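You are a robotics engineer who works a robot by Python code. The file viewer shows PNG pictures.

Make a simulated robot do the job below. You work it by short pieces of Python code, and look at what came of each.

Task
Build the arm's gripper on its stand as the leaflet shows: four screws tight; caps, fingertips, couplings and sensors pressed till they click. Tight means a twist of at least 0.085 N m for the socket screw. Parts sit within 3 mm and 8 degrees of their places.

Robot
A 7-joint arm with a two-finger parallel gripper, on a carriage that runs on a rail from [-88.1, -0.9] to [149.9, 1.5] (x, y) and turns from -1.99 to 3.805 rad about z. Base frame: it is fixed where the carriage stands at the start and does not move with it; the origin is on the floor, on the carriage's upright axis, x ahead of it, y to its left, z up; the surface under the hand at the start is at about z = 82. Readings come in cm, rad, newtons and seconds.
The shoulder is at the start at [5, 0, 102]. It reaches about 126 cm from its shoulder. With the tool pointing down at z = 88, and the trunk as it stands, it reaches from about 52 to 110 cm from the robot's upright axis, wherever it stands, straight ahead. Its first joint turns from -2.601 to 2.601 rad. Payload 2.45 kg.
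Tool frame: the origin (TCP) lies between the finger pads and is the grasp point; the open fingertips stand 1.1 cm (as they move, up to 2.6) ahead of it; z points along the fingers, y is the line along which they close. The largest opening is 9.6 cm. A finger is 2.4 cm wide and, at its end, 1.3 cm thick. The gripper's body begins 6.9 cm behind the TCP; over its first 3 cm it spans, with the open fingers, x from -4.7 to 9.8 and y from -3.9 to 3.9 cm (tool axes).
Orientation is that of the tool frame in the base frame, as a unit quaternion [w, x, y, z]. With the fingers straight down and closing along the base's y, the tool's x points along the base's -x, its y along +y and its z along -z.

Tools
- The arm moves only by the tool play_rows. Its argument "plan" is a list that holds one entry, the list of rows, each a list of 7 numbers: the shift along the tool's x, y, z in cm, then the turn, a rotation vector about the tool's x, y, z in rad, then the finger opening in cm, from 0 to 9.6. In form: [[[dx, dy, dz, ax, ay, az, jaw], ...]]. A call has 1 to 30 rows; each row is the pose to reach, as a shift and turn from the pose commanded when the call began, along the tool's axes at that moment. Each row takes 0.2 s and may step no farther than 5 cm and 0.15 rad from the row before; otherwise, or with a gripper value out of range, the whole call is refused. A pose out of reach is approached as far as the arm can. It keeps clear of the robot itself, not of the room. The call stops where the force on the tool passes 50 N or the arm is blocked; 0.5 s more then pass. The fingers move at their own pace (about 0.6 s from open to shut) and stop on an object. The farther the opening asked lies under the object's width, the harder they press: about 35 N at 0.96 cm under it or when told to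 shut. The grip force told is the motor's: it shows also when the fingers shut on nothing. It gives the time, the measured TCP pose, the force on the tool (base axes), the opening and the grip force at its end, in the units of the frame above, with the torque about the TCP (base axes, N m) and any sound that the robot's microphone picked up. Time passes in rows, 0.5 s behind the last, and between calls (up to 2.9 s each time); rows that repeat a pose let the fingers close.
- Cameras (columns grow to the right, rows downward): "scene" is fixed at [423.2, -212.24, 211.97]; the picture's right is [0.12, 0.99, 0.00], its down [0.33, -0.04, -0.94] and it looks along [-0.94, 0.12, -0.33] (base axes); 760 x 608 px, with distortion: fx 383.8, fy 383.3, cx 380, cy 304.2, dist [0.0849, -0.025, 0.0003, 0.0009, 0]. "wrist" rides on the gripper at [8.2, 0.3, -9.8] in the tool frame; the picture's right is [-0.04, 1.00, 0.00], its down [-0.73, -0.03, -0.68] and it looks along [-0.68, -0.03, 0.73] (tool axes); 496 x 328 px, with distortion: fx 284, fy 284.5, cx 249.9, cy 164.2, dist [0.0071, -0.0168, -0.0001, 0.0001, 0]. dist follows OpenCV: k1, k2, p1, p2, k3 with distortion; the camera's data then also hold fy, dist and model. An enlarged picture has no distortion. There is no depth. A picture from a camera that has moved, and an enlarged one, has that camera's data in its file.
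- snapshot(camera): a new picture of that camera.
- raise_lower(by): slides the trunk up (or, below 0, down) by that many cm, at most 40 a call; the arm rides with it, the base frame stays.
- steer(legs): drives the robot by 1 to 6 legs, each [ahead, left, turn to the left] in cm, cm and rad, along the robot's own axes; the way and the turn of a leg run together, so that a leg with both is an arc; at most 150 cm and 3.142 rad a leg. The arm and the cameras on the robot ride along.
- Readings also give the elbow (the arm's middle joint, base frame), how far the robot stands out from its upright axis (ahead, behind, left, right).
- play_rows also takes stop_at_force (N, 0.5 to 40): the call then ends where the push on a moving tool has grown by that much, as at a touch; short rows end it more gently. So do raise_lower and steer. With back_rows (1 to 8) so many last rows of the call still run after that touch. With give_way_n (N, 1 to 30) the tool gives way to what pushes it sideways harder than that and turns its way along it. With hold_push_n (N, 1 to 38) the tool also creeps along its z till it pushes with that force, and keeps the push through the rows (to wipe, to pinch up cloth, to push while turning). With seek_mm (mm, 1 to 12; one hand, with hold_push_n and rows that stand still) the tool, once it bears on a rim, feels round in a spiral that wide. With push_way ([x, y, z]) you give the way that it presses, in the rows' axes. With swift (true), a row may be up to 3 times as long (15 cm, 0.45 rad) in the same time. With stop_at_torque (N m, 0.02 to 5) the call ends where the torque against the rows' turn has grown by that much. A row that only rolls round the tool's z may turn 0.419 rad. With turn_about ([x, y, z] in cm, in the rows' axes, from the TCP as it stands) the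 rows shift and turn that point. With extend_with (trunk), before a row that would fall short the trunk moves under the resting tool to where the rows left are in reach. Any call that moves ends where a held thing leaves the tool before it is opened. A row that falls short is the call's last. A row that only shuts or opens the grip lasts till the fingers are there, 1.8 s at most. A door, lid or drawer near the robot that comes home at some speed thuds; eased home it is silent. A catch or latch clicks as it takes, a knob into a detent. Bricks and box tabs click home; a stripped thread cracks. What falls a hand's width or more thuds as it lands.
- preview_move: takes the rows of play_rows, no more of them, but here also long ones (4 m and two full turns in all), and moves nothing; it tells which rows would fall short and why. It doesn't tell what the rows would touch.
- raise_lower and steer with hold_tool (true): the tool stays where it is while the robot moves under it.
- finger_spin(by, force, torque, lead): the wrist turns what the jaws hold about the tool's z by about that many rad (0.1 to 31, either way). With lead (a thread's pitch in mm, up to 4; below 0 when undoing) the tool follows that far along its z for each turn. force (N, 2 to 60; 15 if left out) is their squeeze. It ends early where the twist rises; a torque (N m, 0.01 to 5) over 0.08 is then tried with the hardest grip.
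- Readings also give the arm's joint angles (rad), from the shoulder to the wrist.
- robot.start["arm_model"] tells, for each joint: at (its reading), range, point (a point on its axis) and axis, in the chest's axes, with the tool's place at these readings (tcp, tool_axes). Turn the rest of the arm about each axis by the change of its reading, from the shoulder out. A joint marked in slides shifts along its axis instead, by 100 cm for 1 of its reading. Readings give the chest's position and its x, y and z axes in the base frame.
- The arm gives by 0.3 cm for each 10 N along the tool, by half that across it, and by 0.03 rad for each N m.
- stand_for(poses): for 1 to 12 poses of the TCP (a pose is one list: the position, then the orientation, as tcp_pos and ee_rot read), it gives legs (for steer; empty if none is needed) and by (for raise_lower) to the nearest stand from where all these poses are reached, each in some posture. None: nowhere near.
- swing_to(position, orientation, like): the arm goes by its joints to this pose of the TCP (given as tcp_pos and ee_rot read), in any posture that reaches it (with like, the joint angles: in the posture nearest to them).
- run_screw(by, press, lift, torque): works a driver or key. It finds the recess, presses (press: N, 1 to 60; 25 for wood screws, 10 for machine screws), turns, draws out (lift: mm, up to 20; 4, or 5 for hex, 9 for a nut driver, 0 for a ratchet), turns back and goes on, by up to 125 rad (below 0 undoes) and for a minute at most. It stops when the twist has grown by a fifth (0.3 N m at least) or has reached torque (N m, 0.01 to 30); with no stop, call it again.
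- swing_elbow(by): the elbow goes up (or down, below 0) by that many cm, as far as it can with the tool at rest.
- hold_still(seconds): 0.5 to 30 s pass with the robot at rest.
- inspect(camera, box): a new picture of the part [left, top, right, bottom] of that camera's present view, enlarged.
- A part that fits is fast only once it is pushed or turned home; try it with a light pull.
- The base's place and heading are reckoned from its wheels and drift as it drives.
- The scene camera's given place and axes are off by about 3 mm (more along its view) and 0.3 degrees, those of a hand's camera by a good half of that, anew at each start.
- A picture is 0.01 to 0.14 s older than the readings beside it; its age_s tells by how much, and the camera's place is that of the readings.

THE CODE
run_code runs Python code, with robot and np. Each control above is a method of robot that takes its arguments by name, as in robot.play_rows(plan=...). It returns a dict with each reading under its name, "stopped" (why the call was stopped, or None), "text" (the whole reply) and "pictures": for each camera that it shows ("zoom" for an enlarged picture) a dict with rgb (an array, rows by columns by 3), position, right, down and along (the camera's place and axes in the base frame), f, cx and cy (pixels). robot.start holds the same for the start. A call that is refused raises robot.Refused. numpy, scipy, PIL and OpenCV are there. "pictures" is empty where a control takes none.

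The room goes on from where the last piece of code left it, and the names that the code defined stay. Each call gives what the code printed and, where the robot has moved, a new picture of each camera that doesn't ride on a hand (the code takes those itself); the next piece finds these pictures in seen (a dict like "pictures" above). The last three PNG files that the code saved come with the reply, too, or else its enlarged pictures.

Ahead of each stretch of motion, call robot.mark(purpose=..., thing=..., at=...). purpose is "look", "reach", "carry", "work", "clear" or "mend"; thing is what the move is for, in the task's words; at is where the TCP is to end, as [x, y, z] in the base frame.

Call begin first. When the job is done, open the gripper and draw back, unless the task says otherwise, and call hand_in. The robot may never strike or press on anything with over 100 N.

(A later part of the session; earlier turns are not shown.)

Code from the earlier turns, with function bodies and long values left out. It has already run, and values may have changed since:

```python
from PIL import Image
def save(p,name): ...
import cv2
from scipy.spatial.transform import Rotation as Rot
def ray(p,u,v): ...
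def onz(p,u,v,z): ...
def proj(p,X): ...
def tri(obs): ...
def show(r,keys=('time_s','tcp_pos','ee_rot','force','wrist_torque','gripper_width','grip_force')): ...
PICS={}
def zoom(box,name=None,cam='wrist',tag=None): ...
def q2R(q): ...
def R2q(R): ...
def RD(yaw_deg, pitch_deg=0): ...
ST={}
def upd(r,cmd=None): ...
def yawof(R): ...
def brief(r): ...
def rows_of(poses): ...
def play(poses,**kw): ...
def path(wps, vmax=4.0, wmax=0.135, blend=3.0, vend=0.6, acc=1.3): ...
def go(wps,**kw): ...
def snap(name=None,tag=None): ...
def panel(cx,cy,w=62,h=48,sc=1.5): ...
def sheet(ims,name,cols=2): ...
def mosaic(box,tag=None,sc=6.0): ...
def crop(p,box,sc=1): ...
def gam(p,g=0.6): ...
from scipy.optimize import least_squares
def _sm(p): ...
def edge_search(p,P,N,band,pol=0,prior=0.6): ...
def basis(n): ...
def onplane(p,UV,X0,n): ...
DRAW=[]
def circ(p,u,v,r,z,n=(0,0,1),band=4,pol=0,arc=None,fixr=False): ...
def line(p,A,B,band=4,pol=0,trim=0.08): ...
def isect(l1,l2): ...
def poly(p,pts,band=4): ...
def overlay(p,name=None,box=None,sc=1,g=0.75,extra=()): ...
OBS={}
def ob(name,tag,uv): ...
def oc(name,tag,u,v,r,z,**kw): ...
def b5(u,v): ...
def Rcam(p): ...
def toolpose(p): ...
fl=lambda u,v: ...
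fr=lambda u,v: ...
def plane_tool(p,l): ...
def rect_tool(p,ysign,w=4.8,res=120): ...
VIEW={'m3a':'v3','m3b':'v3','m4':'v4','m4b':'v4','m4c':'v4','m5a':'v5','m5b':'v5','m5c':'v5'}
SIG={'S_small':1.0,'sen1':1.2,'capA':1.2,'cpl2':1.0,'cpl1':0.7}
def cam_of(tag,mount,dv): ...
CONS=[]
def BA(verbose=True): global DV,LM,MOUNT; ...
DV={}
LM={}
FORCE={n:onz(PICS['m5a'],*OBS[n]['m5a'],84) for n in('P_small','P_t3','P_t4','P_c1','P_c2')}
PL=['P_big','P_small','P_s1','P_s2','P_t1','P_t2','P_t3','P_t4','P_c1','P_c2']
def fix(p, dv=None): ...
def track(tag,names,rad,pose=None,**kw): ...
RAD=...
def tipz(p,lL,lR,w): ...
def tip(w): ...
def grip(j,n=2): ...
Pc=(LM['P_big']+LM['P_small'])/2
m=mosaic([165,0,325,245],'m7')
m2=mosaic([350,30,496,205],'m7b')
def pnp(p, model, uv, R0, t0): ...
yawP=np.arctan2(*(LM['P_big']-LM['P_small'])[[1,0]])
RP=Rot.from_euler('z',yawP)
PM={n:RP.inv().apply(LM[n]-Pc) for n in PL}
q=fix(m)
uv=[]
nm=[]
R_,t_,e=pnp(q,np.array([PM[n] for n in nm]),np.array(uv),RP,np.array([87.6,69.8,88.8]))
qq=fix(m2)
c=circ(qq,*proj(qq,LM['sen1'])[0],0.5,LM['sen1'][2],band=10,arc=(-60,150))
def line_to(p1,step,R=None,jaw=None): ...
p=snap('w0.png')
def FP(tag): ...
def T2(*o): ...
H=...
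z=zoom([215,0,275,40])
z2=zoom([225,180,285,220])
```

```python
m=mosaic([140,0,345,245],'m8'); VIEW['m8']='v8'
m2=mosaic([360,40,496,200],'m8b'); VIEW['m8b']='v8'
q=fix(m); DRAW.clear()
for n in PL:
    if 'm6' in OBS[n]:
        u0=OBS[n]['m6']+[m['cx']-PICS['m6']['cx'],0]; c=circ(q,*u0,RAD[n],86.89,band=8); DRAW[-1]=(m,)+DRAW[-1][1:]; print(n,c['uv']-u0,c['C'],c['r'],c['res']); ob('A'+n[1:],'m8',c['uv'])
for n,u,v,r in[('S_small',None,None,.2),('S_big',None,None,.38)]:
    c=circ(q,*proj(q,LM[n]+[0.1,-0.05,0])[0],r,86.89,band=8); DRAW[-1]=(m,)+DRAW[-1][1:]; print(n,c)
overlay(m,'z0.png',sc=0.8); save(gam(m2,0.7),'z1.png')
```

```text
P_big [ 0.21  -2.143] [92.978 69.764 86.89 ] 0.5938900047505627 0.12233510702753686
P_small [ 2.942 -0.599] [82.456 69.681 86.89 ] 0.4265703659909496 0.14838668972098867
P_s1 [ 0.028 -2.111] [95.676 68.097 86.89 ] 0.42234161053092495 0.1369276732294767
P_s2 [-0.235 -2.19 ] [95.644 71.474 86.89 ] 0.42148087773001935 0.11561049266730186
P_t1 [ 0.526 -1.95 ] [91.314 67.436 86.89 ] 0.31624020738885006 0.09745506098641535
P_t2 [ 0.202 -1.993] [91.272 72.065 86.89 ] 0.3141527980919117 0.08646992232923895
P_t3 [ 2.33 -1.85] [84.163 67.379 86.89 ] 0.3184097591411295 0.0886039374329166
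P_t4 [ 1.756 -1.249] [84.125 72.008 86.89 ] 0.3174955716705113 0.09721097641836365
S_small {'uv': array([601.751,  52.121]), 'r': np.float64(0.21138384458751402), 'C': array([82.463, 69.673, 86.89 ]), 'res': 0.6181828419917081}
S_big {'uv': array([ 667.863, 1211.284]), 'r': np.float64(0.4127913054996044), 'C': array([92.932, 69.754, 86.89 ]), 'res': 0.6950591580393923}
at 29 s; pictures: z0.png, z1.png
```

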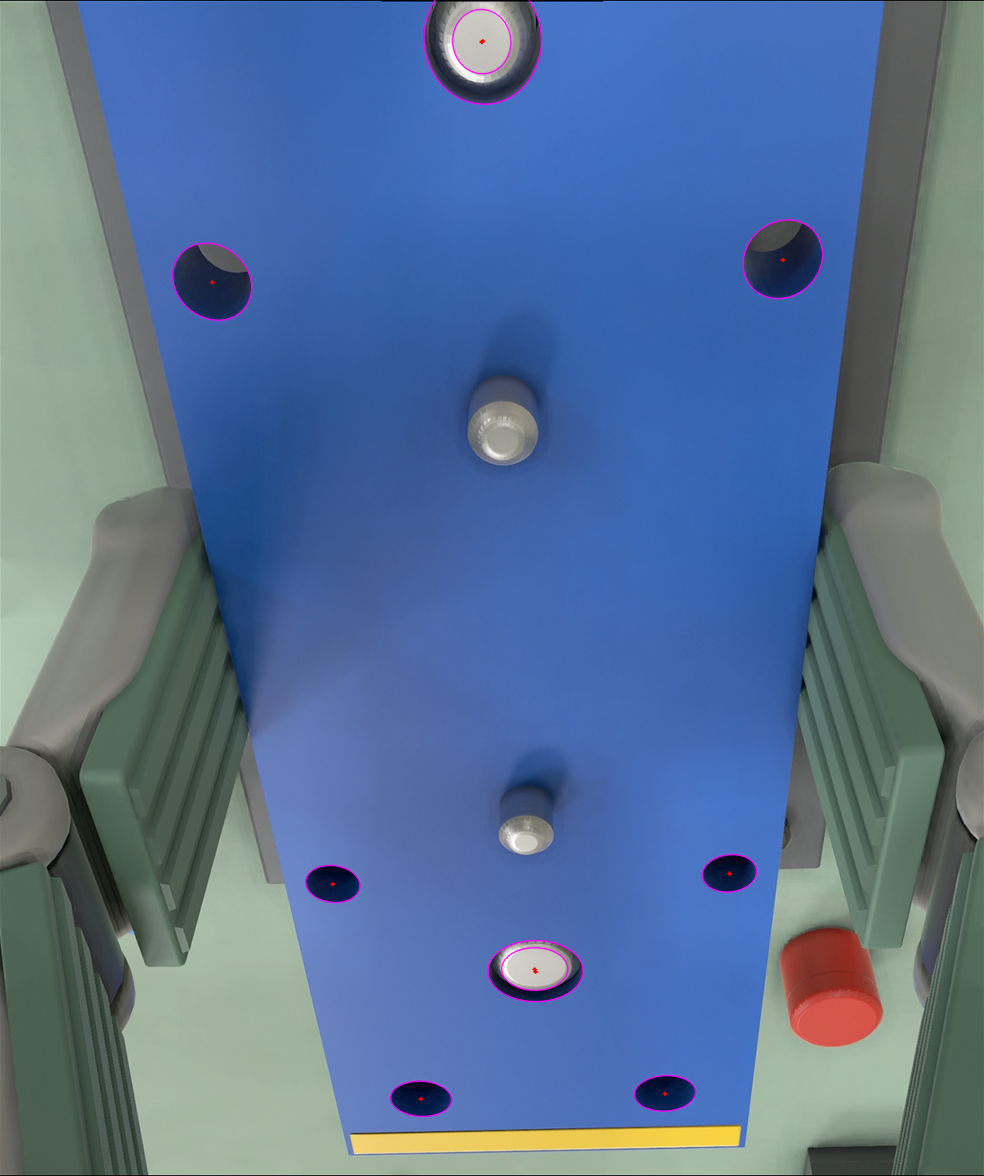

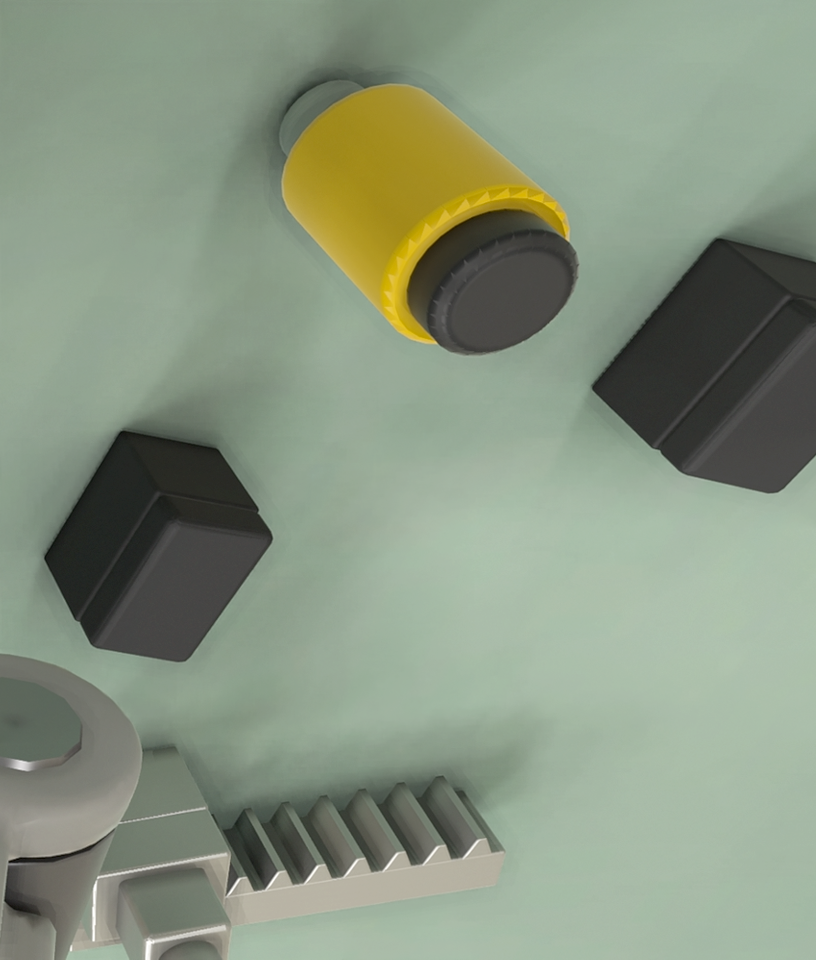

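```python
ob('S_small','m8',(601.75,52.1)); ob('S_big','m8',(667.9,1211.3)); SIG['S_big']=1.5; SIG['S_small']=1.2
AL=[n for n in OBS if n.startswith('A_')]
for n in AL: FORCE[n]=onz(fix(PICS['m8']),*OBS[n]['m8'],86.89)
def rigid2d(D,src,dst,sig=0.004):
    pr=[(a,b) for a,b in zip(src,dst) if b in D]; A=np.array([D[a] for a,b in pr]); B=np.array([D[b] for a,b in pr]); A=A-A.mean(0); B=B-B.mean(0)
    th=np.arctan2((A[:,0]*B[:,1]-A[:,1]*B[:,0]).sum(),(A[:,:2]*B[:,:2]).sum()); return ((Rot.from_euler('z',th).apply(A)-B)/sig).ravel()
CONS.append(lambda D:rigid2d(D,PL,['A'+n[1:] for n in PL]))
BA(); print({n:LM[n] for n in('A_big','A_small','S_big','S_small','P_big')})
def frame(xa,za):
    za=np.array(za,float); za/=np.linalg.norm(za); xa=np.array(xa,float); xa=xa-za*(xa@za); xa/=np.linalg.norm(xa); return Rot.from_matrix(np.stack([xa,np.cross(za,xa),za],1))
nH=np.array([-0.170,-0.007,0.985]); eL=np.array([0.913,0.375,0.16]); Hc=np.array([56.78,81.30,84.66])
RH=frame(-eL,-nH)
robot.mark(purpose='clear',thing='the blue plate',at=[87.8,69.8,93])
p0=ST['cp'].copy()
grip(7.6,1)
robot.mark(purpose='reach',thing='the housing',at=list(Hc+nH*1.0))
go([(p0+[0,0,6.5],RD(0.57),7.6),(Hc+nH*9.5-eL*1.8,RH,7.6)])
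snap('w0.png');
```

```text
m3b rms 0.08 {}
m4 rms 0.26 {}
m4b rms 0.09 {}
m5a rms 0.05 {}
m5b rms 0.31 {}
m6 rms 0.07 {}
m8 rms 0.08 {}
mount [ 0.133  0.131 -0.038] [ 0.061 -0.112  0.028] sd [0.069 0.032 0.087] [0.068 0.078 0.071]
v3 [ 0.009  0.005 -0.003] [ 0.003 -0.011 -0.005]
v4 [ 0.005 -0.006  0.023] [ 0.013  0.016 -0.002]
v5 [ 0.04  -0.008  0.002] [-0.031  0.002 -0.054]
v6 [-0.023 -0.03  -0.034] [ 0.001 -0.018  0.032]
v8 [-0.03   0.041  0.01 ] [0.011 0.009 0.004]
{'A_big': array([92.921, 69.791, 86.849]), 'A_small': array([82.349, 69.714, 86.849]), 'S_big': array([92.889, 69.783, 86.839]), 'S_small': array([82.358, 69.706, 86.838]), 'P_big': array([68.514, 68.306, 84.112])}
t=30.6 p=[87.79, 69.98, 87.94] yaw=0.57 z=(-0.002,-0.000) F=[-0.2, -0.4, -0.2] T=[-0.01, 0.0, 0.02] w=7.63 g=0.5 q=[-1.084, 1.508, 0.119, 0.089, 0.002, -1.511, 1.571] stopped=None
   >> mean force: [0.33, 0.34, -1.06] | joints allow a turn about the tool's z of: [1.396, -4.538]
t=33.8 p=[53.68, 80.64, 93.65] yaw=22.37 z=(0.169,0.007) F=[0.1, -0.7, 0.3] T=[-0.02, -0.02, 0.02] w=7.63 g=0.0 q=[-1.538, 1.585, 0.215, 0.188, -0.157, -1.655, 1.641] stopped=None
   >> joints allow a turn about the tool's z of: [1.222, -4.538]
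at 34 s; pictures: scene, w0.png
```

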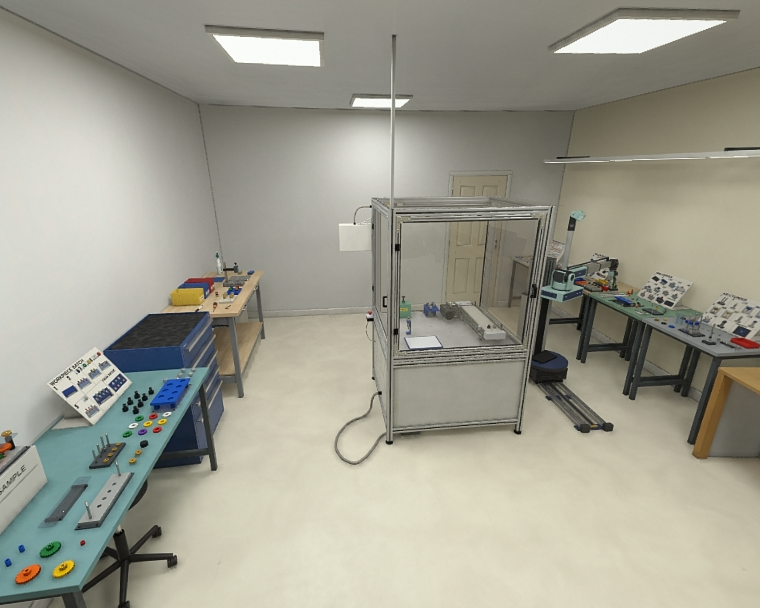

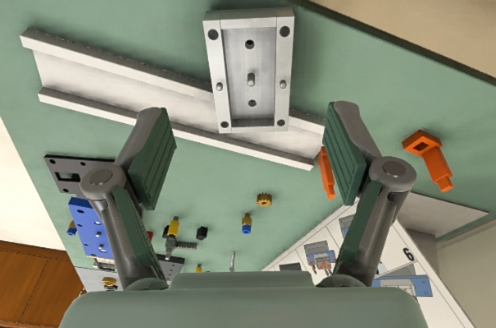

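```python
m=mosaic([195,0,305,140],'m9'); VIEW['m9']='v9'; save(crop(m,[0,0,660,840],1.5),'z0.png')
m=mosaic([395,122,470,198],'m9b'); VIEW['m9b']='v9'
m2=mosaic([155,185,280,275],'m9c'); VIEW['m9c']='v9'
sheet([Image.fromarray(m['rgb']),Image.fromarray(m2['rgb'])],'z1.png')
m=mosaic([38,148,120,262],'m9d'); VIEW['m9d']='v9'; save(gam(m),'z2.png')
```

```text
at 34 s; pictures: z0.png, z1.png, z2.png
```

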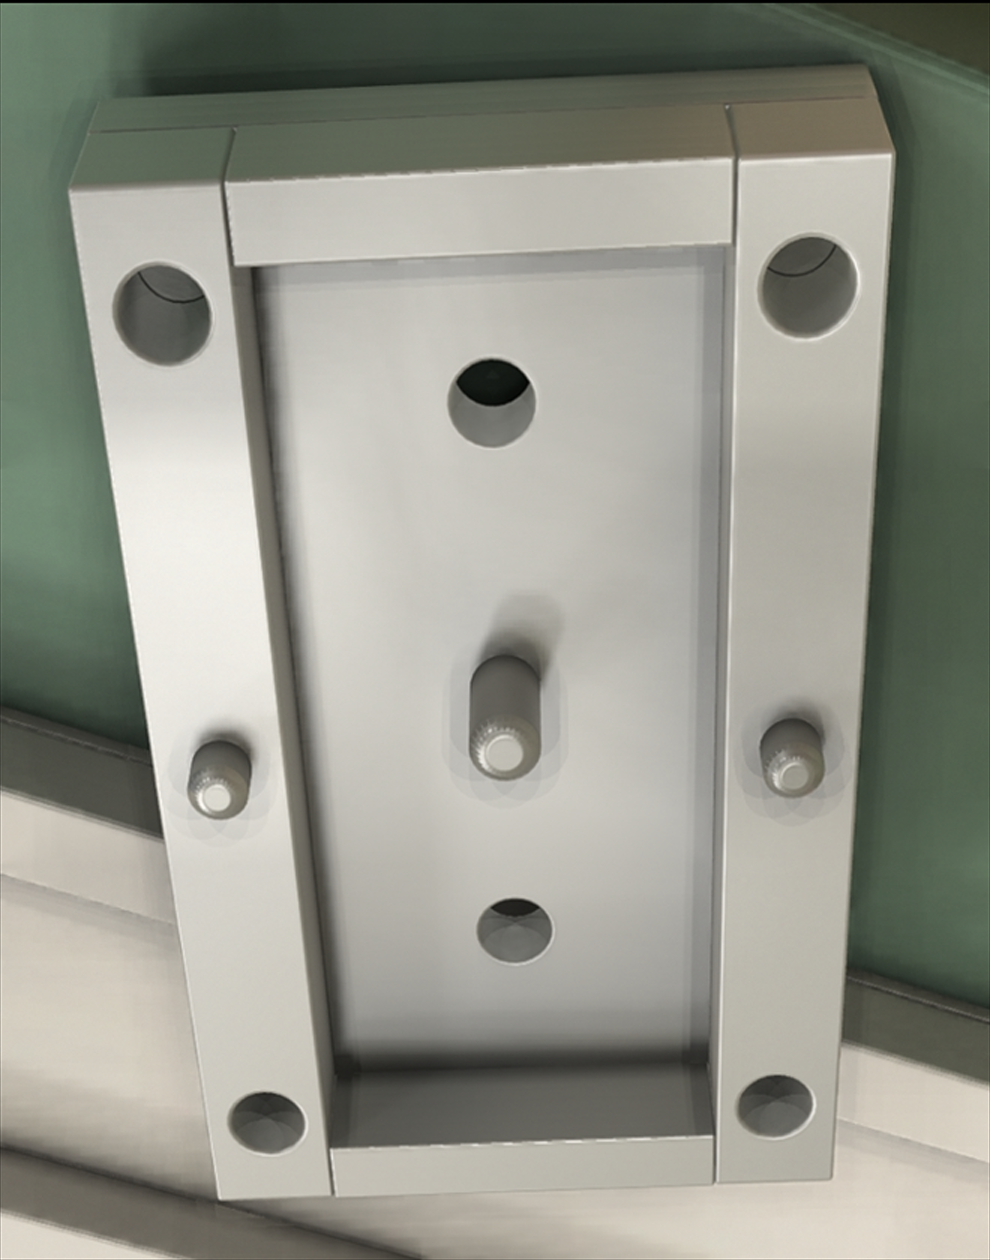

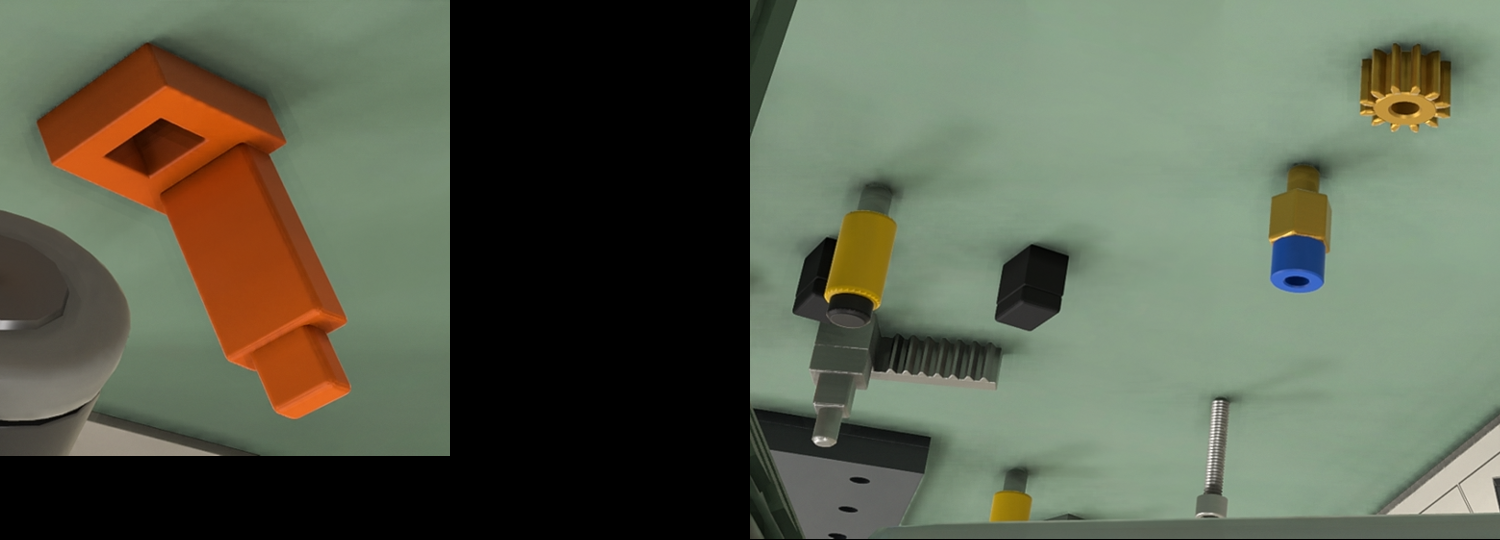

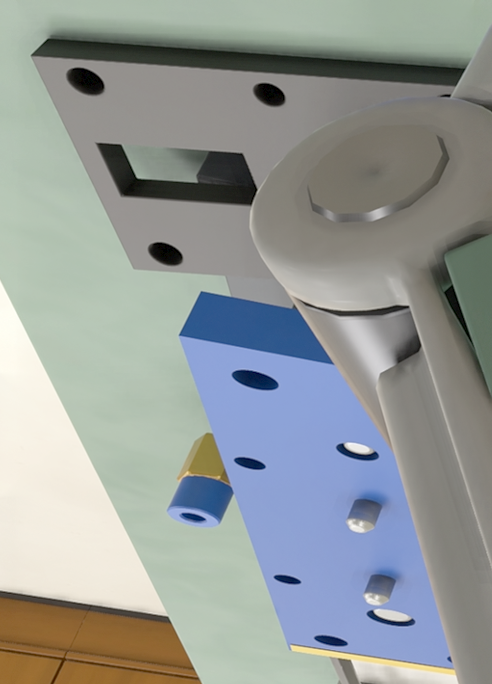

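```python
DRAW.clear()
m=PICS['m9']; q=fix(m)
def fc(p,q,u,v,r,X0,n,**kw):
    z=onplane(q,[u,v],X0,np.array(n)/np.linalg.norm(n))[0][2]; c=circ(q,u,v,r,z,n=n,**kw); DRAW[-1]=(p,)+DRAW[-1][1:]; return c
hn=['H_1','H_2','H_3','H_4']
for n,(u,v) in zip(hn,[(268,1123),(777,1106),(163,314),(808,286)]):
    c=fc(m,q,*b5(u,v),.37,Hc,nH,band=4); ob(n,'m9',c['uv']); print(n,c)
for n,(u,v) in zip(['H_f1','H_f2'],[(515,931),(492,402)]):
    c=fc(m,q,*b5(u,v),.36,Hc-nH*1.2,nH,band=4); ob(n,'m9',c['uv']); print(n,c)
for n,t,(u,v),X0 in[('H_1','m5c',(215,438),Hc),('H_2','m5c',(577,294),Hc),('H_f1','m5c',(340,264),Hc-1.2*nH),('H_1','m4b',(562,842),Hc),('H_2','m4b',(564,973),Hc)]:
    c=fc(PICS[t],FP(t),u,v,.36,X0,nH,band=4); ob(n,t,c['uv']); print(n,t,c)
for n in hn+['H_f1']: SIG[n]=0.6
for t,(u,v) in[('m9',b5(216,798)),('m5c',(188,189)),('m4b',(753,770))]: ob('H_p1',t,(u,v))
for t,(u,v) in[('m9',b5(794,776)),('m5c',(592,14))]: ob('H_p2',t,(u,v))
for t,(u,v) in[('m9',b5(504,751)),('m5c',(365,100)),('m4b',(730,831))]: ob('H_ax',t,(u,v))
for n in('H_p1','H_p2','H_ax'): SIG[n]=1.2
track('m9d',['C_a','C_b','C_p2','A_small','A_t3','A_t1','A_s1'],{**RAD,**{'A'+k[1:]:v for k,v in RAD.items() if k[0]=='P'}},band=6)
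RAD.update({'A'+k[1:]:v for k,v in RAD.items() if k[0]=='P'}); RAD.update(gear=.31,cpl1=.635,cpl2=.635)
track('m9c',['gear'],RAD,band=5); track('m9c',['cpl1'],RAD,band=5,arc=(-10,190))
BA(); print({n:LM[n] for n in LM if n.startswith('H_')})
overlay(m,'z0.png'); overlay(PICS['m9d'],'z1.png');
```

```text
H_1 {'uv': array([177.469, 748.281]), 'r': np.float64(0.33853944438301176), 'C': array([60.641, 80.478, 85.321]), 'res': 0.26342859374056926}
H_2 {'uv': array([515.978, 736.991]), 'r': np.float64(0.3364707296293995), 'C': array([58.941, 84.76 , 85.058]), 'res': 0.14085411382657614}
H_3 {'uv': array([107.279, 209.456]), 'r': np.float64(0.3513462339458619), 'C': array([54.2  , 77.796, 84.19 ]), 'res': 0.23131821319481194}
H_4 {'uv': array([538.26 , 191.566]), 'r': np.float64(0.34390498130726493), 'C': array([52.484, 82.122, 83.924]), 'res': 0.2730552006063094}
H_f1 {'uv': array([342.528, 620.07 ]), 'r': np.float64(0.33553869421610893), 'C': array([58.911, 82.183, 83.817]), 'res': 0.23716345313463355}
H_f2 {'uv': array([327.447, 268.826]), 'r': np.float64(0.33997619163026577), 'C': array([54.606, 80.411, 83.061]), 'res': 0.13383696588898908}
H_1 m5c {'uv': array([214.31 , 437.678]), 'r': np.float64(0.3381151182569995), 'C': array([60.844, 80.467, 85.356]), 'res': 0.11305670100876784}
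H_2 m5c {'uv': array([575.095, 293.778]), 'r': np.float64(0.3367692247007259), 'C': array([59.129, 84.778, 85.09 ]), 'res': 0.08536910387981189}
H_f1 m5c {'uv': array([338.559, 264.104]), 'r': np.float64(0.3352093211532826), 'C': array([59.082, 82.196, 83.846]), 'res': 0.2562134155123737}
H_1 m4b {'uv': array([560.928, 841.735]), 'r': np.float64(0.3286554358782823), 'C': array([60.95 , 80.398, 85.373]), 'res': 0.21996068330343374}
H_2 m4b {'uv': array([563.976, 973.091]), 'r': np.float64(0.32656191190436107), 'C': array([59.206, 84.713, 85.103]), 'res': 0.21990647224987836}
C_a d [-0.213  0.068 -0.047] r 0.336 res 0.13
C_b d [-0.207  0.076 -0.045] r 0.340 res 0.09
C_p2 d [-0.204  0.057 -0.046] r 0.290 res 0.10
A_small d [-0.285  0.068  0.   ] r 0.415 res 0.16
A_t3 d [-0.287  0.084  0.   ] r 0.299 res 0.14
numpy/_core/fromnumeric.py:3860: RuntimeWarning: Mean of empty slice.
  return _methods._mean(a, axis=axis, dtype=dtype,
numpy/_core/_methods.py:144: RuntimeWarning: invalid value encountered in scalar divide
  ret = ret.dtype.type(ret / rcount)
A_t1 d [ 4784.911 -1000.212     0.   ] r 4888.445 res nan
A_s1 d [-0.376  0.086  0.   ] r 0.396 res 0.21
gear d [0.114 0.015 0.   ] r 0.307 res 1.62
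cpl1 d [-0.427  0.007  0.   ] r 0.616 res 0.27
m3b rms 0.04 {}
m4 rms 0.24 {}
m4b rms 0.74 {'H_p1': [-0.0, 2.7], 'H_ax': [-0.0, 1.5]}
m5a rms 0.05 {}
m5b rms 0.28 {}
m5c rms 0.67 {'H_ax': [-1.7, -1.1]}
m6 rms 0.07 {}
m8 rms 0.10 {}
m9 rms 0.69 {'H_p1': [-0.4, -2.1]}
m9c rms 0.09 {}
m9d rms 0.09 {}
mount [ 0.15   0.131 -0.014] [ 0.075 -0.152  0.016] sd [0.057 0.031 0.085] [0.061 0.055 0.064]
v3 [0.003 0.015 0.007] [ 0.016 -0.003 -0.004]
v4 [ 0.011 -0.025  0.024] [0.006 0.026 0.002]
v5 [ 0.009 -0.006 -0.042] [-0.047 -0.014 -0.039]
v6 [-0.041 -0.032 -0.074] [ 0.006 -0.004  0.045]
v8 [-0.032  0.054  0.016] [0.013 0.012 0.003]
v9 [ 0.051 -0.003  0.064] [-0.01  -0.008 -0.019]
{'H_1': array([60.84 , 80.495, 85.227]), 'H_2': array([59.11 , 84.803, 84.978]), 'H_f1': array([59.057, 82.201, 83.756]), 'H_p1': array([57.498, 79.139, 85.159]), 'H_p2': array([55.705, 83.435, 85.023]), 'H_ax': array([56.686, 81.308, 84.544])}
at 34 s; pictures: z0.png, z1.png
```

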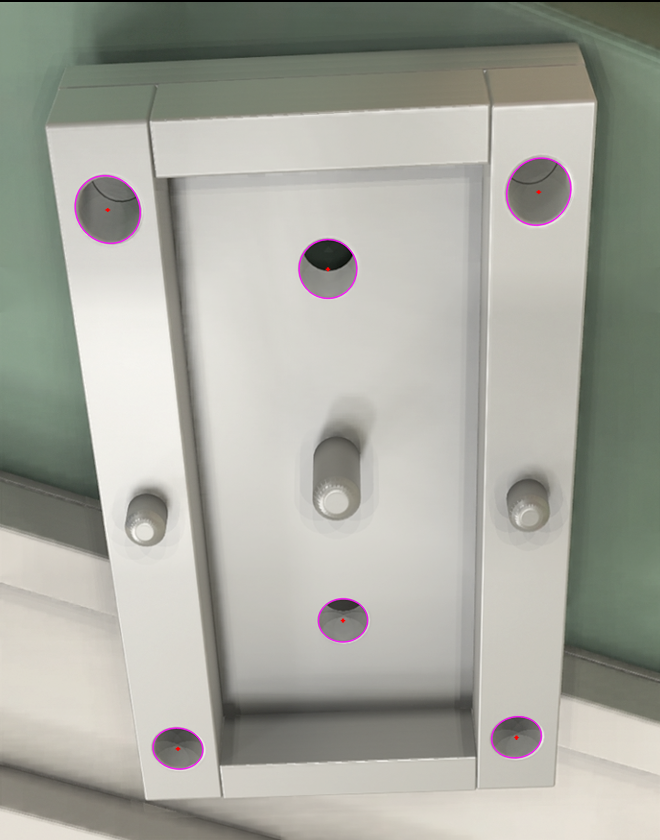

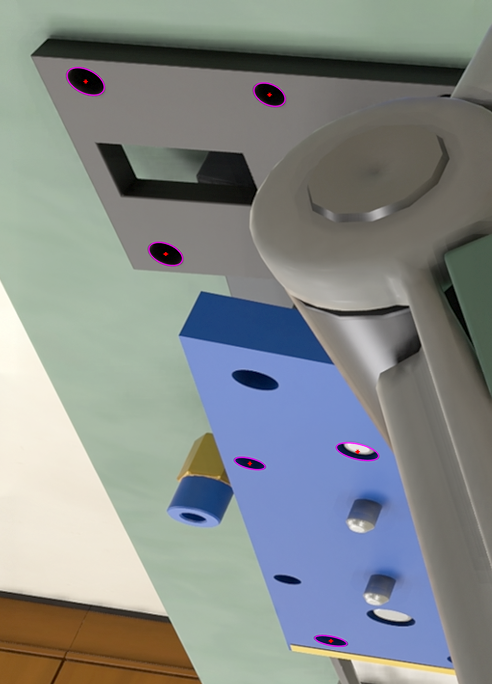

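```python
Pc=(LM['P_big']+LM['P_small'])/2; yawP=np.arctan2(*(LM['P_big']-LM['P_small'])[[1,0]]); RP=Rot.from_euler('z',yawP)
PM={n:RP.inv().apply(LM[n]-Pc) for n in PL}; print({k:v[:2] for k,v in PM.items()})
Ac=(LM['A_big']+LM['A_small'])/2; yawA=np.degrees(np.arctan2(*(LM['A_big']-LM['A_small'])[[1,0]])); print('A',Ac,yawA)
hx=(PM['P_t1'][0]-PM['P_t3'][0]+PM['P_t2'][0]-PM['P_t4'][0])/4; hy=(PM['P_t2'][1]-PM['P_t1'][1]+PM['P_t4'][1]-PM['P_t3'][1])/4
HM=np.array([[hx,-hy,0],[hx,hy,0],[-hx,-hy,0],[-hx,hy,0]])
def pnp_multi(obs,R0,t0):
    f=lambda x:np.concatenate([(proj(p,(Rot.from_rotvec(x[3:])*R0).apply(mod)+t0+x[:3])-uv).ravel() for p,mod,uv in obs])
    s=least_squares(f,np.zeros(6),loss='soft_l1',f_scale=0.5); return Rot.from_rotvec(s.x[3:])*R0,t0+s.x[:3],np.sqrt((s.fun**2).mean())
Rh,th,e=pnp_multi([(FP('m9'),HM,np.array([OBS[n]['m9'] for n in hn]))]+[(FP(t),HM[:2],np.array([OBS[n][t] for n in hn[:2]])) for t in('m5c','m4b')],frame(eL,nH),Hc)
print(th,Rh.as_matrix().T,e)
loc=lambda X:Rh.inv().apply(X-th)
for n in('H_f1','H_p1','H_p2','H_ax'): print(n,loc(LM[n]))
q=FP('m9'); nH=Rh.apply([0,0,1])
for nme,pts,h in[('outer',[(69,191),(896,152),(833,1180),(218,1199)],0),('inner',[(233,266),(733,243),(714,1136),(329,1148)],0),('floor holes',[(515,931),(492,402)],-1.1)]:
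    print(nme,loc(onplane(q,[b5(*x) for x in pts],th+nH*h,nH)))
# height from the near vertical edges
for (u,v),(x,y) in[((100,99),(-4.46,-2.9)),((868,65),(-4.46,2.9)),((88,134),(-4.46,-2.9))]:
    print(loc(onplane(q,[b5(u,v)],th+Rh.apply([x,0,0]),Rh.apply([1,0,0]))))
print('tool now',q['tp'],'cmd',ST['cp'],np.degrees((q['tR']*ST['cR'].inv()).as_rotvec()))
```

```text
{'P_big': array([5.291, 0.   ]), 'P_small': array([-5.291,  0.   ]), 'P_s1': array([ 7.987, -1.697]), 'P_s2': array([7.984, 1.697]), 'P_t1': array([ 3.596, -2.326]), 'P_t2': array([3.592, 2.326]), 'P_t3': array([-3.591, -2.326]), 'P_t4': array([-3.592,  2.326]), 'P_c1': array([-7.984, -1.699]), 'P_c2': array([-7.986,  1.695])}
A [87.629 69.764 86.834] 0.42724106599721284
[56.681 81.298 84.612] [[ 0.917  0.376  0.137]
 [-0.372  0.927 -0.053]
 [-0.147 -0.002  0.989]] 0.21661272281292537
H_f1 [ 2.4   -0.001 -1.198]
H_p1 [ 0.012 -2.333  0.426]
H_p2 [-0.036  2.322  0.545]
H_ax [-0.001  0.011 -0.069]
outer [[-4.457 -2.862  0.   ]
 [-4.468  2.9    0.   ]
 [ 4.464  2.905  0.   ]
 [ 4.456 -2.875  0.   ]]
inner [[-3.909 -1.772 -0.   ]
 [-3.916  1.787 -0.   ]
 [ 3.91   1.784 -0.   ]
 [ 3.903 -1.777  0.   ]]
floor holes [[ 2.344  0.009 -1.1  ]
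 [-2.441  0.008 -1.1  ]]
[[-4.46  -2.878 -2.053]]
[[-4.46   2.911 -2.016]]
[[-4.46  -2.873 -1.23 ]]
tool now [53.677 80.555 93.737] cmd [53.522 80.558 93.73 ] [ 0.061  0.025 -0.132]
at 34 s; pictures: none, as the robot has not moved
```

```python
def rebase(q): ST['cp'],ST['cR']=q['tp'].copy(),q['tR']
rebase(q)
RH=frame(-Rh.apply([1,0,0]),-nH)
go([(th+nH*4.0,RH,7.6),(th+nH*0.8,RH,7.6)])
grip(4.7,1)
robot.mark(purpose='carry',thing='the housing onto the plate',at=[87.63,69.76,89.6])
go([(th+nH*0.8+[0,0,7.5],RH,4.7),([83,71.3,92.8],RD(yawA),4.7),([Ac[0],Ac[1],91.2],RD(yawA),4.7)])
p=snap('w0.png'); q=fix(p); print(q['tp'],np.degrees((q['tR']*RD(yawA).inv()).as_rotvec()))
```

```text
t=35.3 p=[56.53, 81.19, 85.41] yaw=22.32 z=(0.152,-0.001) F=[1.2, 1.2, -0.3] T=[0.03, -0.04, 0.0] w=7.63 g=0.0 q=[-1.499, 1.489, 0.213, 0.187, -0.138, -1.552, 1.614] stopped=None
   >> joints allow a turn about the tool's z of: [1.396, -4.538]
t=36.1 p=[56.52, 81.21, 85.44] yaw=22.56 z=(0.151,-0.001) F=[-0.2, 0.3, 1.2] T=[-0.01, -0.04, 0.01] w=5.77 g=35.2 q=[-1.499, 1.489, 0.213, 0.187, -0.138, -1.553, 1.614] stopped=None
   >> mean force: [-0.14, 0.38, 0.96] | joints allow a turn about the tool's z of: [1.396, -4.538]
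t=39.2 p=[87.61, 69.87, 91.19] yaw=0.57 z=(0.004,-0.002) F=[0.3, -0.2, -2.6] T=[-0.02, 0.0, 0.01] w=5.77 g=35.3 q=[-1.089, 1.555, 0.115, 0.091, -0.002, -1.557, 1.576] stopped=None
   >> joints allow a turn about the tool's z of: [1.396, -4.538]
[87.518 69.727 91.202] [-0.159 -0.15   0.092]
at 39 s; pictures: scene, w0.png
```

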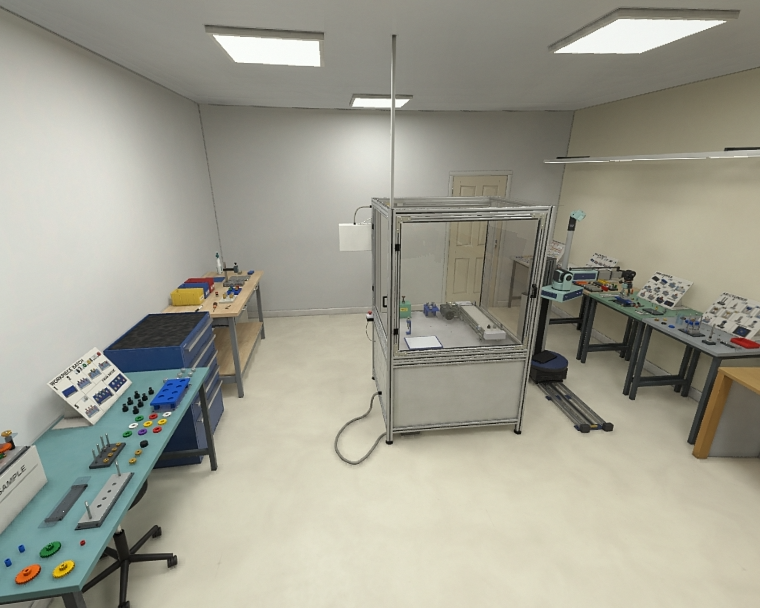

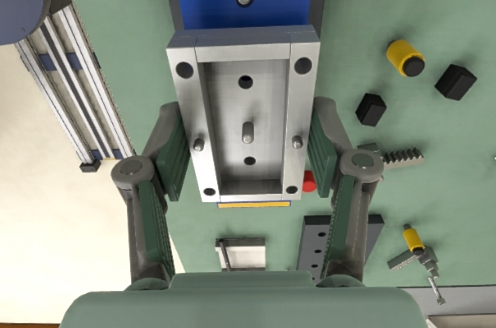

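```python
m=mosaic([160,0,325,215],'m10'); VIEW['m10']='v10'
RA=Rot.from_euler('z',yawA,degrees=True)
def A(x,y,z=0): return Ac+RA.apply([x,y,z])
def toA(X): return RA.inv().apply(np.array(X)-Ac)
# plate outline and stripe from the seated view
q8=FP('m8'); k=1/0.8; DRAW.clear()
st=poly(PICS['m8'],[(351*k,1134*k),(741*k,1126*k),(740*k,1146*k),(353*k,1154*k)],band=3)
print('stripe',toA(onplane(q8,st,Ac,np.array([0,0,1.]))))
for a,b in[((80,10),(190,480)),((882,10),(828,460))]:
    print('edge',toA(onplane(q8,line(PICS['m8'],np.array(a)*k,np.array(b)*k),Ac,np.array([0,0,1.]))))
save(gam(m,0.8),'z0.png')
```

```text
stripe [[ 8.841 -2.807  0.   ]
 [ 8.812  2.805  0.   ]
 [ 9.328  2.804  0.   ]
 [ 9.337 -2.807  0.   ]]
edge [[-5.602 -2.893  0.   ]
 [-1.785 -2.891  0.   ]]
edge [[-5.373  2.893  0.   ]
 [-1.763  2.895  0.   ]]
at 39 s; pictures: z0.png
```

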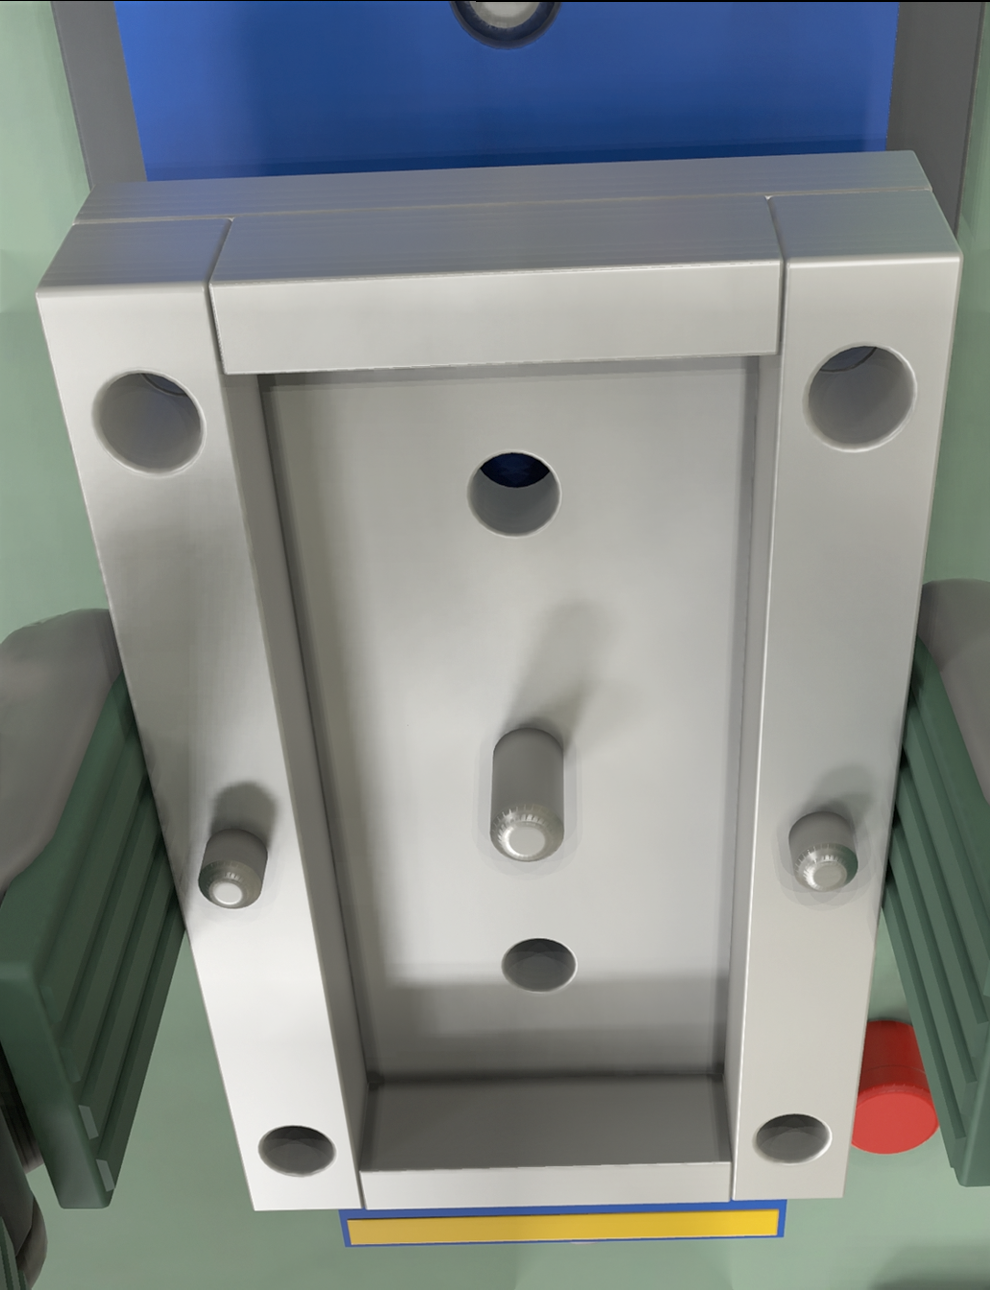

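```python
def Ln(a,b,pol=0,n=None): return ('l',np.array(a,float),np.array(b,float),pol,n)
def Ci(c,r,pol=0,arc=(0,360)): return ('c',np.array(c,float),r,pol,arc)
def samples(model):
    X=[];T=[];I=[]
    for i,e in enumerate(model):
        if e[0]=='l':
            L=np.linalg.norm(e[2]-e[1]); n=e[4] or int(np.clip(L/0.05,6,40)); s=(np.arange(n)+.5)/n; X.append(e[1]+np.outer(s,e[2]-e[1])); T.append(np.tile((e[2]-e[1])/L,(n,1)))
        else:
            a0,a1=np.radians(e[4]); n=max(8,int(36*(a1-a0)/2/np.pi)); t=a0+(a1-a0)*(np.arange(n)+.5)/n
            X.append(e[1]+e[2]*np.stack([np.cos(t),np.sin(t),0*t],1)); T.append(np.stack([-np.sin(t),np.cos(t),0*t],1))
        I+= [i]*n
    return np.concatenate(X),np.concatenate(T),np.array(I)
def fitmodel(qs,model,R0,t0,sp=0.1,sr=0.2,bands=(14,8,4,3),draw=None,verbose=True,minG=2.0):
    # qs: corrected picture or list of (picture, model); priors sp (cm), sr (deg), scalars or 3-vectors in base axes
    items=[(qs,model)] if isinstance(qs,dict) else qs
    S=[(q,)+samples(mo)+(mo,) for q,mo in items]; x=np.zeros(6); sp=np.ones(3)*sp; sr=np.radians(np.ones(3)*sr)
    pose=lambda x:(Rot.from_rotvec(x[3:])*R0,t0+x[:3])
    for bd in bands:
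        R,t=pose(x); D=[]
        for q,X,T,I,mo in S:
            P=proj(q,R.apply(X)+t); N=proj(q,R.apply(X+T*0.01)+t)-P; N=np.stack([N[:,1],-N[:,0]],1); N/=np.linalg.norm(N,axis=1)[:,None]
            E,s=edge_search(q,P,N,bd); pols=np.array([mo[i][3] for i in I])
            for pl in(1,-1):
                k=pols==pl
                if k.any(): E[k],s[k]=edge_search(q,P[k],N[k],bd,pl)
            k=s>minG; D.append((q,X[k],N[k],E[k],I[k]))
        def f(x):
            R,t=pose(x); return np.concatenate([((proj(q,R.apply(X)+t)-E)*N).sum(1) for q,X,N,E,I in D])
        sc=max(0.7,bd/5)
        def g(x):
            r=f(x); return np.r_[np.sign(r)*sc*np.sqrt(np.log1p((r/sc)**2))/1.5,x[:3]/sp,x[3:]/sr]
        s_=least_squares(g,x,x_scale=[.01]*3+[.001]*3); x=s_.x
    R,t=pose(x); r=f(x); sd=np.sqrt(np.diag(np.linalg.pinv(s_.jac.T@s_.jac)))
    if verbose:
        print('fit t',t,'d',x[:3],'rot',np.degrees(x[3:]),'sd',sd[:3],np.degrees(sd[3:]),'med %.2f inl %.2f'%(np.median(np.abs(r)),np.mean(np.abs(r)<1.2)))
    for q,X,T,I,mo in S:
        for i in range(len(mo)): DRAW.append((q,proj(q,R.apply(X[I==i])+t),None))
    return R,t
m=PICS['m10']; q=fix(m); DRAW.clear()
plate_m=[Ci([-5.291,0,0],.43,arc=(-70,70)),Ln([-5.2,-2.893,0],[-3.5,-2.893,0]),Ln([-5.0,2.893,0],[-3.5,2.893,0]),Ln([8.83,-2.7,0],[8.83,2.7,0]),Ln([9.333,-2.7,0],[9.333,2.7,0]),Ln([8.87,-2.806,0],[9.3,-2.806,0]),Ln([8.87,2.806,0],[9.3,2.806,0])]
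Ra,ta=fitmodel(q,plate_m,RA,Ac,0.07,0.1,bands=(10,6,3,3))
def rect(x0,x1,y0,y1,z,tr=0.08): return [Ln([x0+tr,y0,z],[x1-tr,y0,z]),Ln([x1,y0+tr,z],[x1,y1-tr,z]),Ln([x1-tr,y1,z],[x0+tr,y1,z]),Ln([x0,y1-tr,z],[x0,y0+tr,z])]
HOUS=[Ci(h,.338) for h in HM]+[Ci([2.395,0,-1.2],.338),Ci([-2.395,0,-1.2],.338)]
uv=np.array([(297,1151),(792,1138),(149,421),(861,398)],float)
Rh,th,e=pnp(q,HM,uv,RA,A(0,0,3.5)); Rh,th=fitmodel(q,HOUS,Rh,th,0.3,2,bands=(5,3,3))
print('housing top in assembly frame',Ra.inv().apply(th-ta),np.degrees((Ra.inv()*Rh).as_rotvec()),'bottom',Ra.inv().apply(th+Rh.apply([0,0,-2])-ta))
overlay(q,'z0.png',sc=0.8);
```

```text
fit t [87.586 69.752 86.875] d [-0.042 -0.012  0.041] rot [-0.048 -0.04  -0.001] sd [0.005 0.002 0.006] [0.078 0.033 0.022] med 0.18 inl 0.99
fit t [87.594 69.711 90.289] d [ 0.022 -0.002 -0.027] rot [-0.091 -0.105  0.031] sd [0.005 0.002 0.008] [0.097 0.06  0.031] med 0.52 inl 0.71
housing top in assembly frame [ 0.01  -0.044  3.413] [-0.119 -0.184  0.024] bottom [ 0.016 -0.048  1.413]
at 39 s; pictures: z0.png
```

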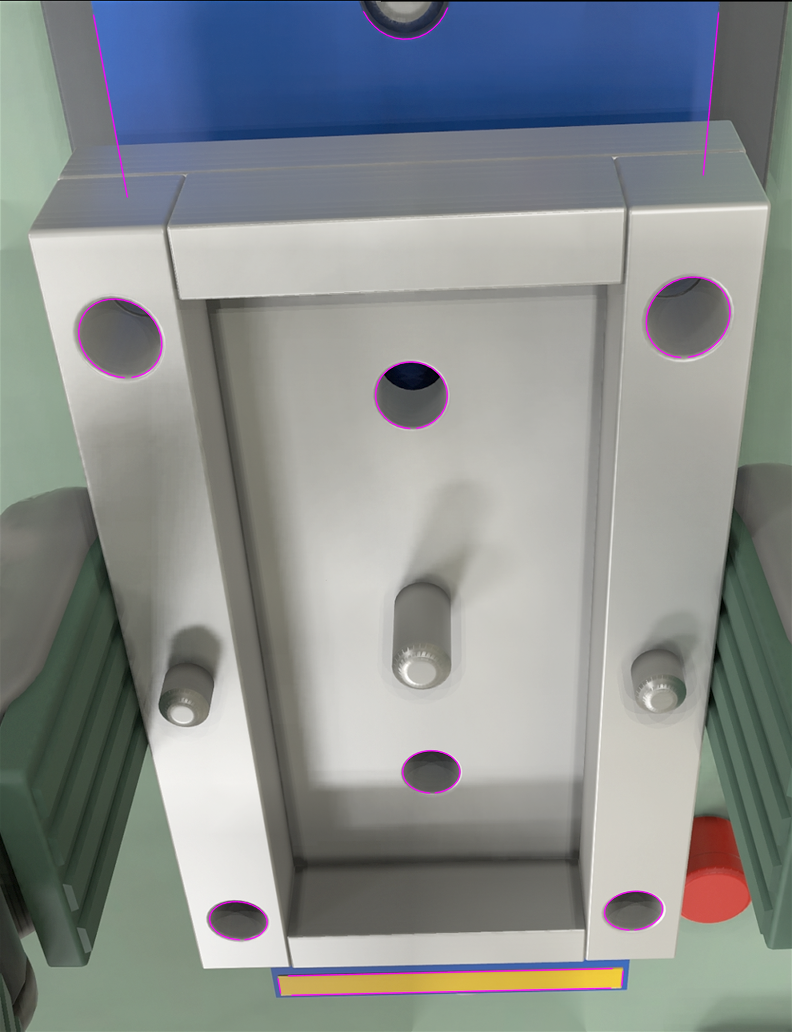

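```python
c=ST['cp'].copy()
poses=[(c+[-0.016*min(1,k/2),0.045*min(1,k/2),-0.2*k],ST['cR'],4.7) for k in range(1,8)]+[(c+[-0.016,0.045,z],ST['cR'],4.7) for z in(-1.5,-1.6,-1.68)]
r=play(poses,stop_at_force=8)
m=mosaic([160,0,325,245],'m11'); VIEW['m11']='v11'; q=fix(m); DRAW.clear()
plate_m=[Ci([-5.291,0,0],.43,arc=(-70,70)),Ln([-5.6,-2.893,0],[-4.6,-2.893,0]),Ln([-5.4,2.893,0],[-4.6,2.893,0]),Ln([8.83,-2.7,0],[8.83,2.7,0]),Ln([9.333,-2.7,0],[9.333,2.7,0]),Ln([8.87,-2.806,0],[9.3,-2.806,0]),Ln([8.87,2.806,0],[9.3,2.806,0]),Ci([7.985,1.697,0],.422),Ci([7.985,-1.697,0],.422)]
Ra,ta=fitmodel(q,plate_m,RA,Ac,0.07,0.1,bands=(16,10,6,3,3))
q0=fix(PICS['m10']); Rh2=q['tR']*q0['tR'].inv()*Rh; th2=q['tp']+(q['tR']*q0['tR'].inv()).apply(th-q0['tp'])
Rh2,th2=fitmodel(q,HOUS,Rh2,th2,0.3,2,bands=(6,3,3))
print('housing top in assembly frame',Ra.inv().apply(th2-ta),np.degrees((Ra.inv()*Rh2).as_rotvec()))
overlay(q,'z0.png',sc=0.8);
```

```text
t=41.3 p=[87.46, 70.08, 89.63] yaw=0.57 z=(0.004,-0.004) F=[0.1, -1.1, 0.6] T=[-0.09, 0.08, 0.05] w=5.77 g=35.2 q=[-1.091, 1.534, 0.115, 0.093, -0.002, -1.538, 1.576] stopped=None
   >> joints allow a turn about the tool's z of: [1.396, -4.538]
fit t [87.617 69.876 86.932] d [-0.011  0.112  0.098] rot [-0.054  0.016  0.114] sd [0.004 0.002 0.005] [0.063 0.028 0.015] med 0.16 inl 1.00
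fit t [87.593 69.912 88.915] d [ 0.001  0.    -0.004] rot [0.05  0.004 0.004] sd [0.005 0.002 0.008] [0.094 0.061 0.031] med 0.51 inl 0.76
housing top in assembly frame [-0.024  0.034  1.982] [-0.111 -0.168 -0.02 ]
at 41 s; pictures: scene, z0.png
```

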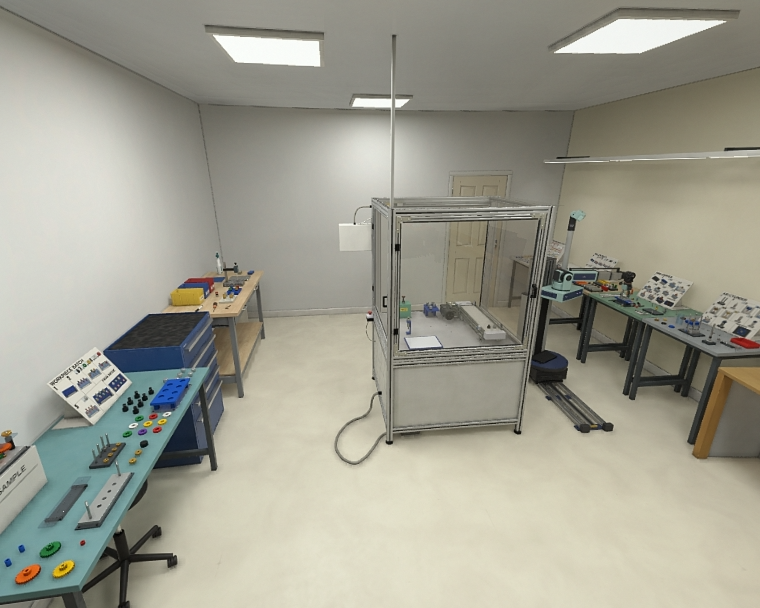

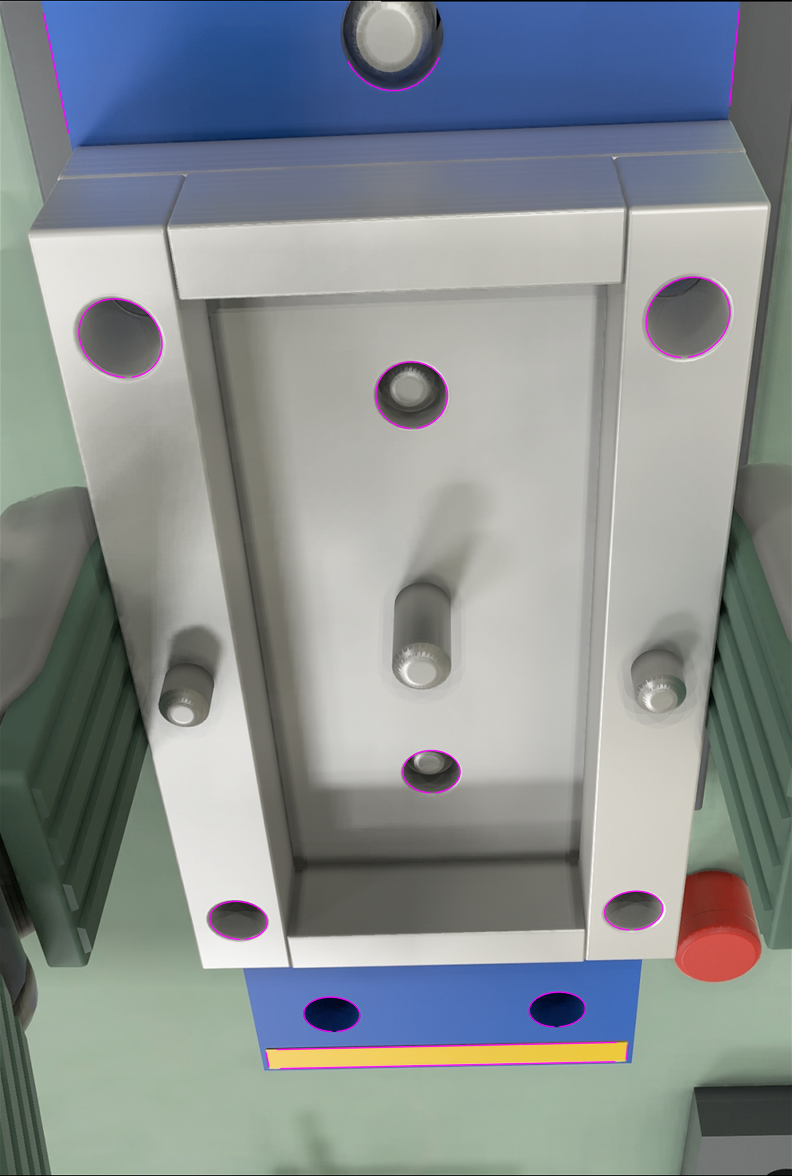

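```python
def grid(p,box,sc,name=None,g=0.7,step=20):
    q=gam(crop(p,box,sc),g); im=np.ascontiguousarray(q['rgb'])
    for x in range((int(box[0])//step+1)*step,int(box[2]),step):
        X=int(round((x-box[0])*sc+(sc-1)/2)); cv2.line(im,(X,0),(X,8),(255,0,0),1); cv2.putText(im,str(x),(X-12,20),0,0.38,(200,0,0),1,cv2.LINE_AA)
        for y in range((int(box[1])//step+1)*step,int(box[3]),step):
            Y=int(round((y-box[1])*sc+(sc-1)/2)); cv2.circle(im,(X,Y),1,(255,0,0),-1)
    for y in range((int(box[1])//step+1)*step,int(box[3]),step):
        Y=int(round((y-box[1])*sc+(sc-1)/2)); cv2.putText(im,str(y),(0,Y+4),0,0.38,(200,0,0),1,cv2.LINE_AA)
    im=Image.fromarray(im)
    if name: im.save(name)
    return im
crop(PICS['m3a'],[110,110,350,330],4)
save(gam(crop(PICS['m3a'],[110,110,350,330],4),0.8),'z0.png')
save(gam(crop(PICS['m4'],[270,830,440,1060],4),0.8),'z1.png')
save(gam(crop(PICS['m7b'],[110,690,510,1000],3),0.7),'z2.png')
```

```text
at 41 s; pictures: z0.png, z1.png, z2.png
```

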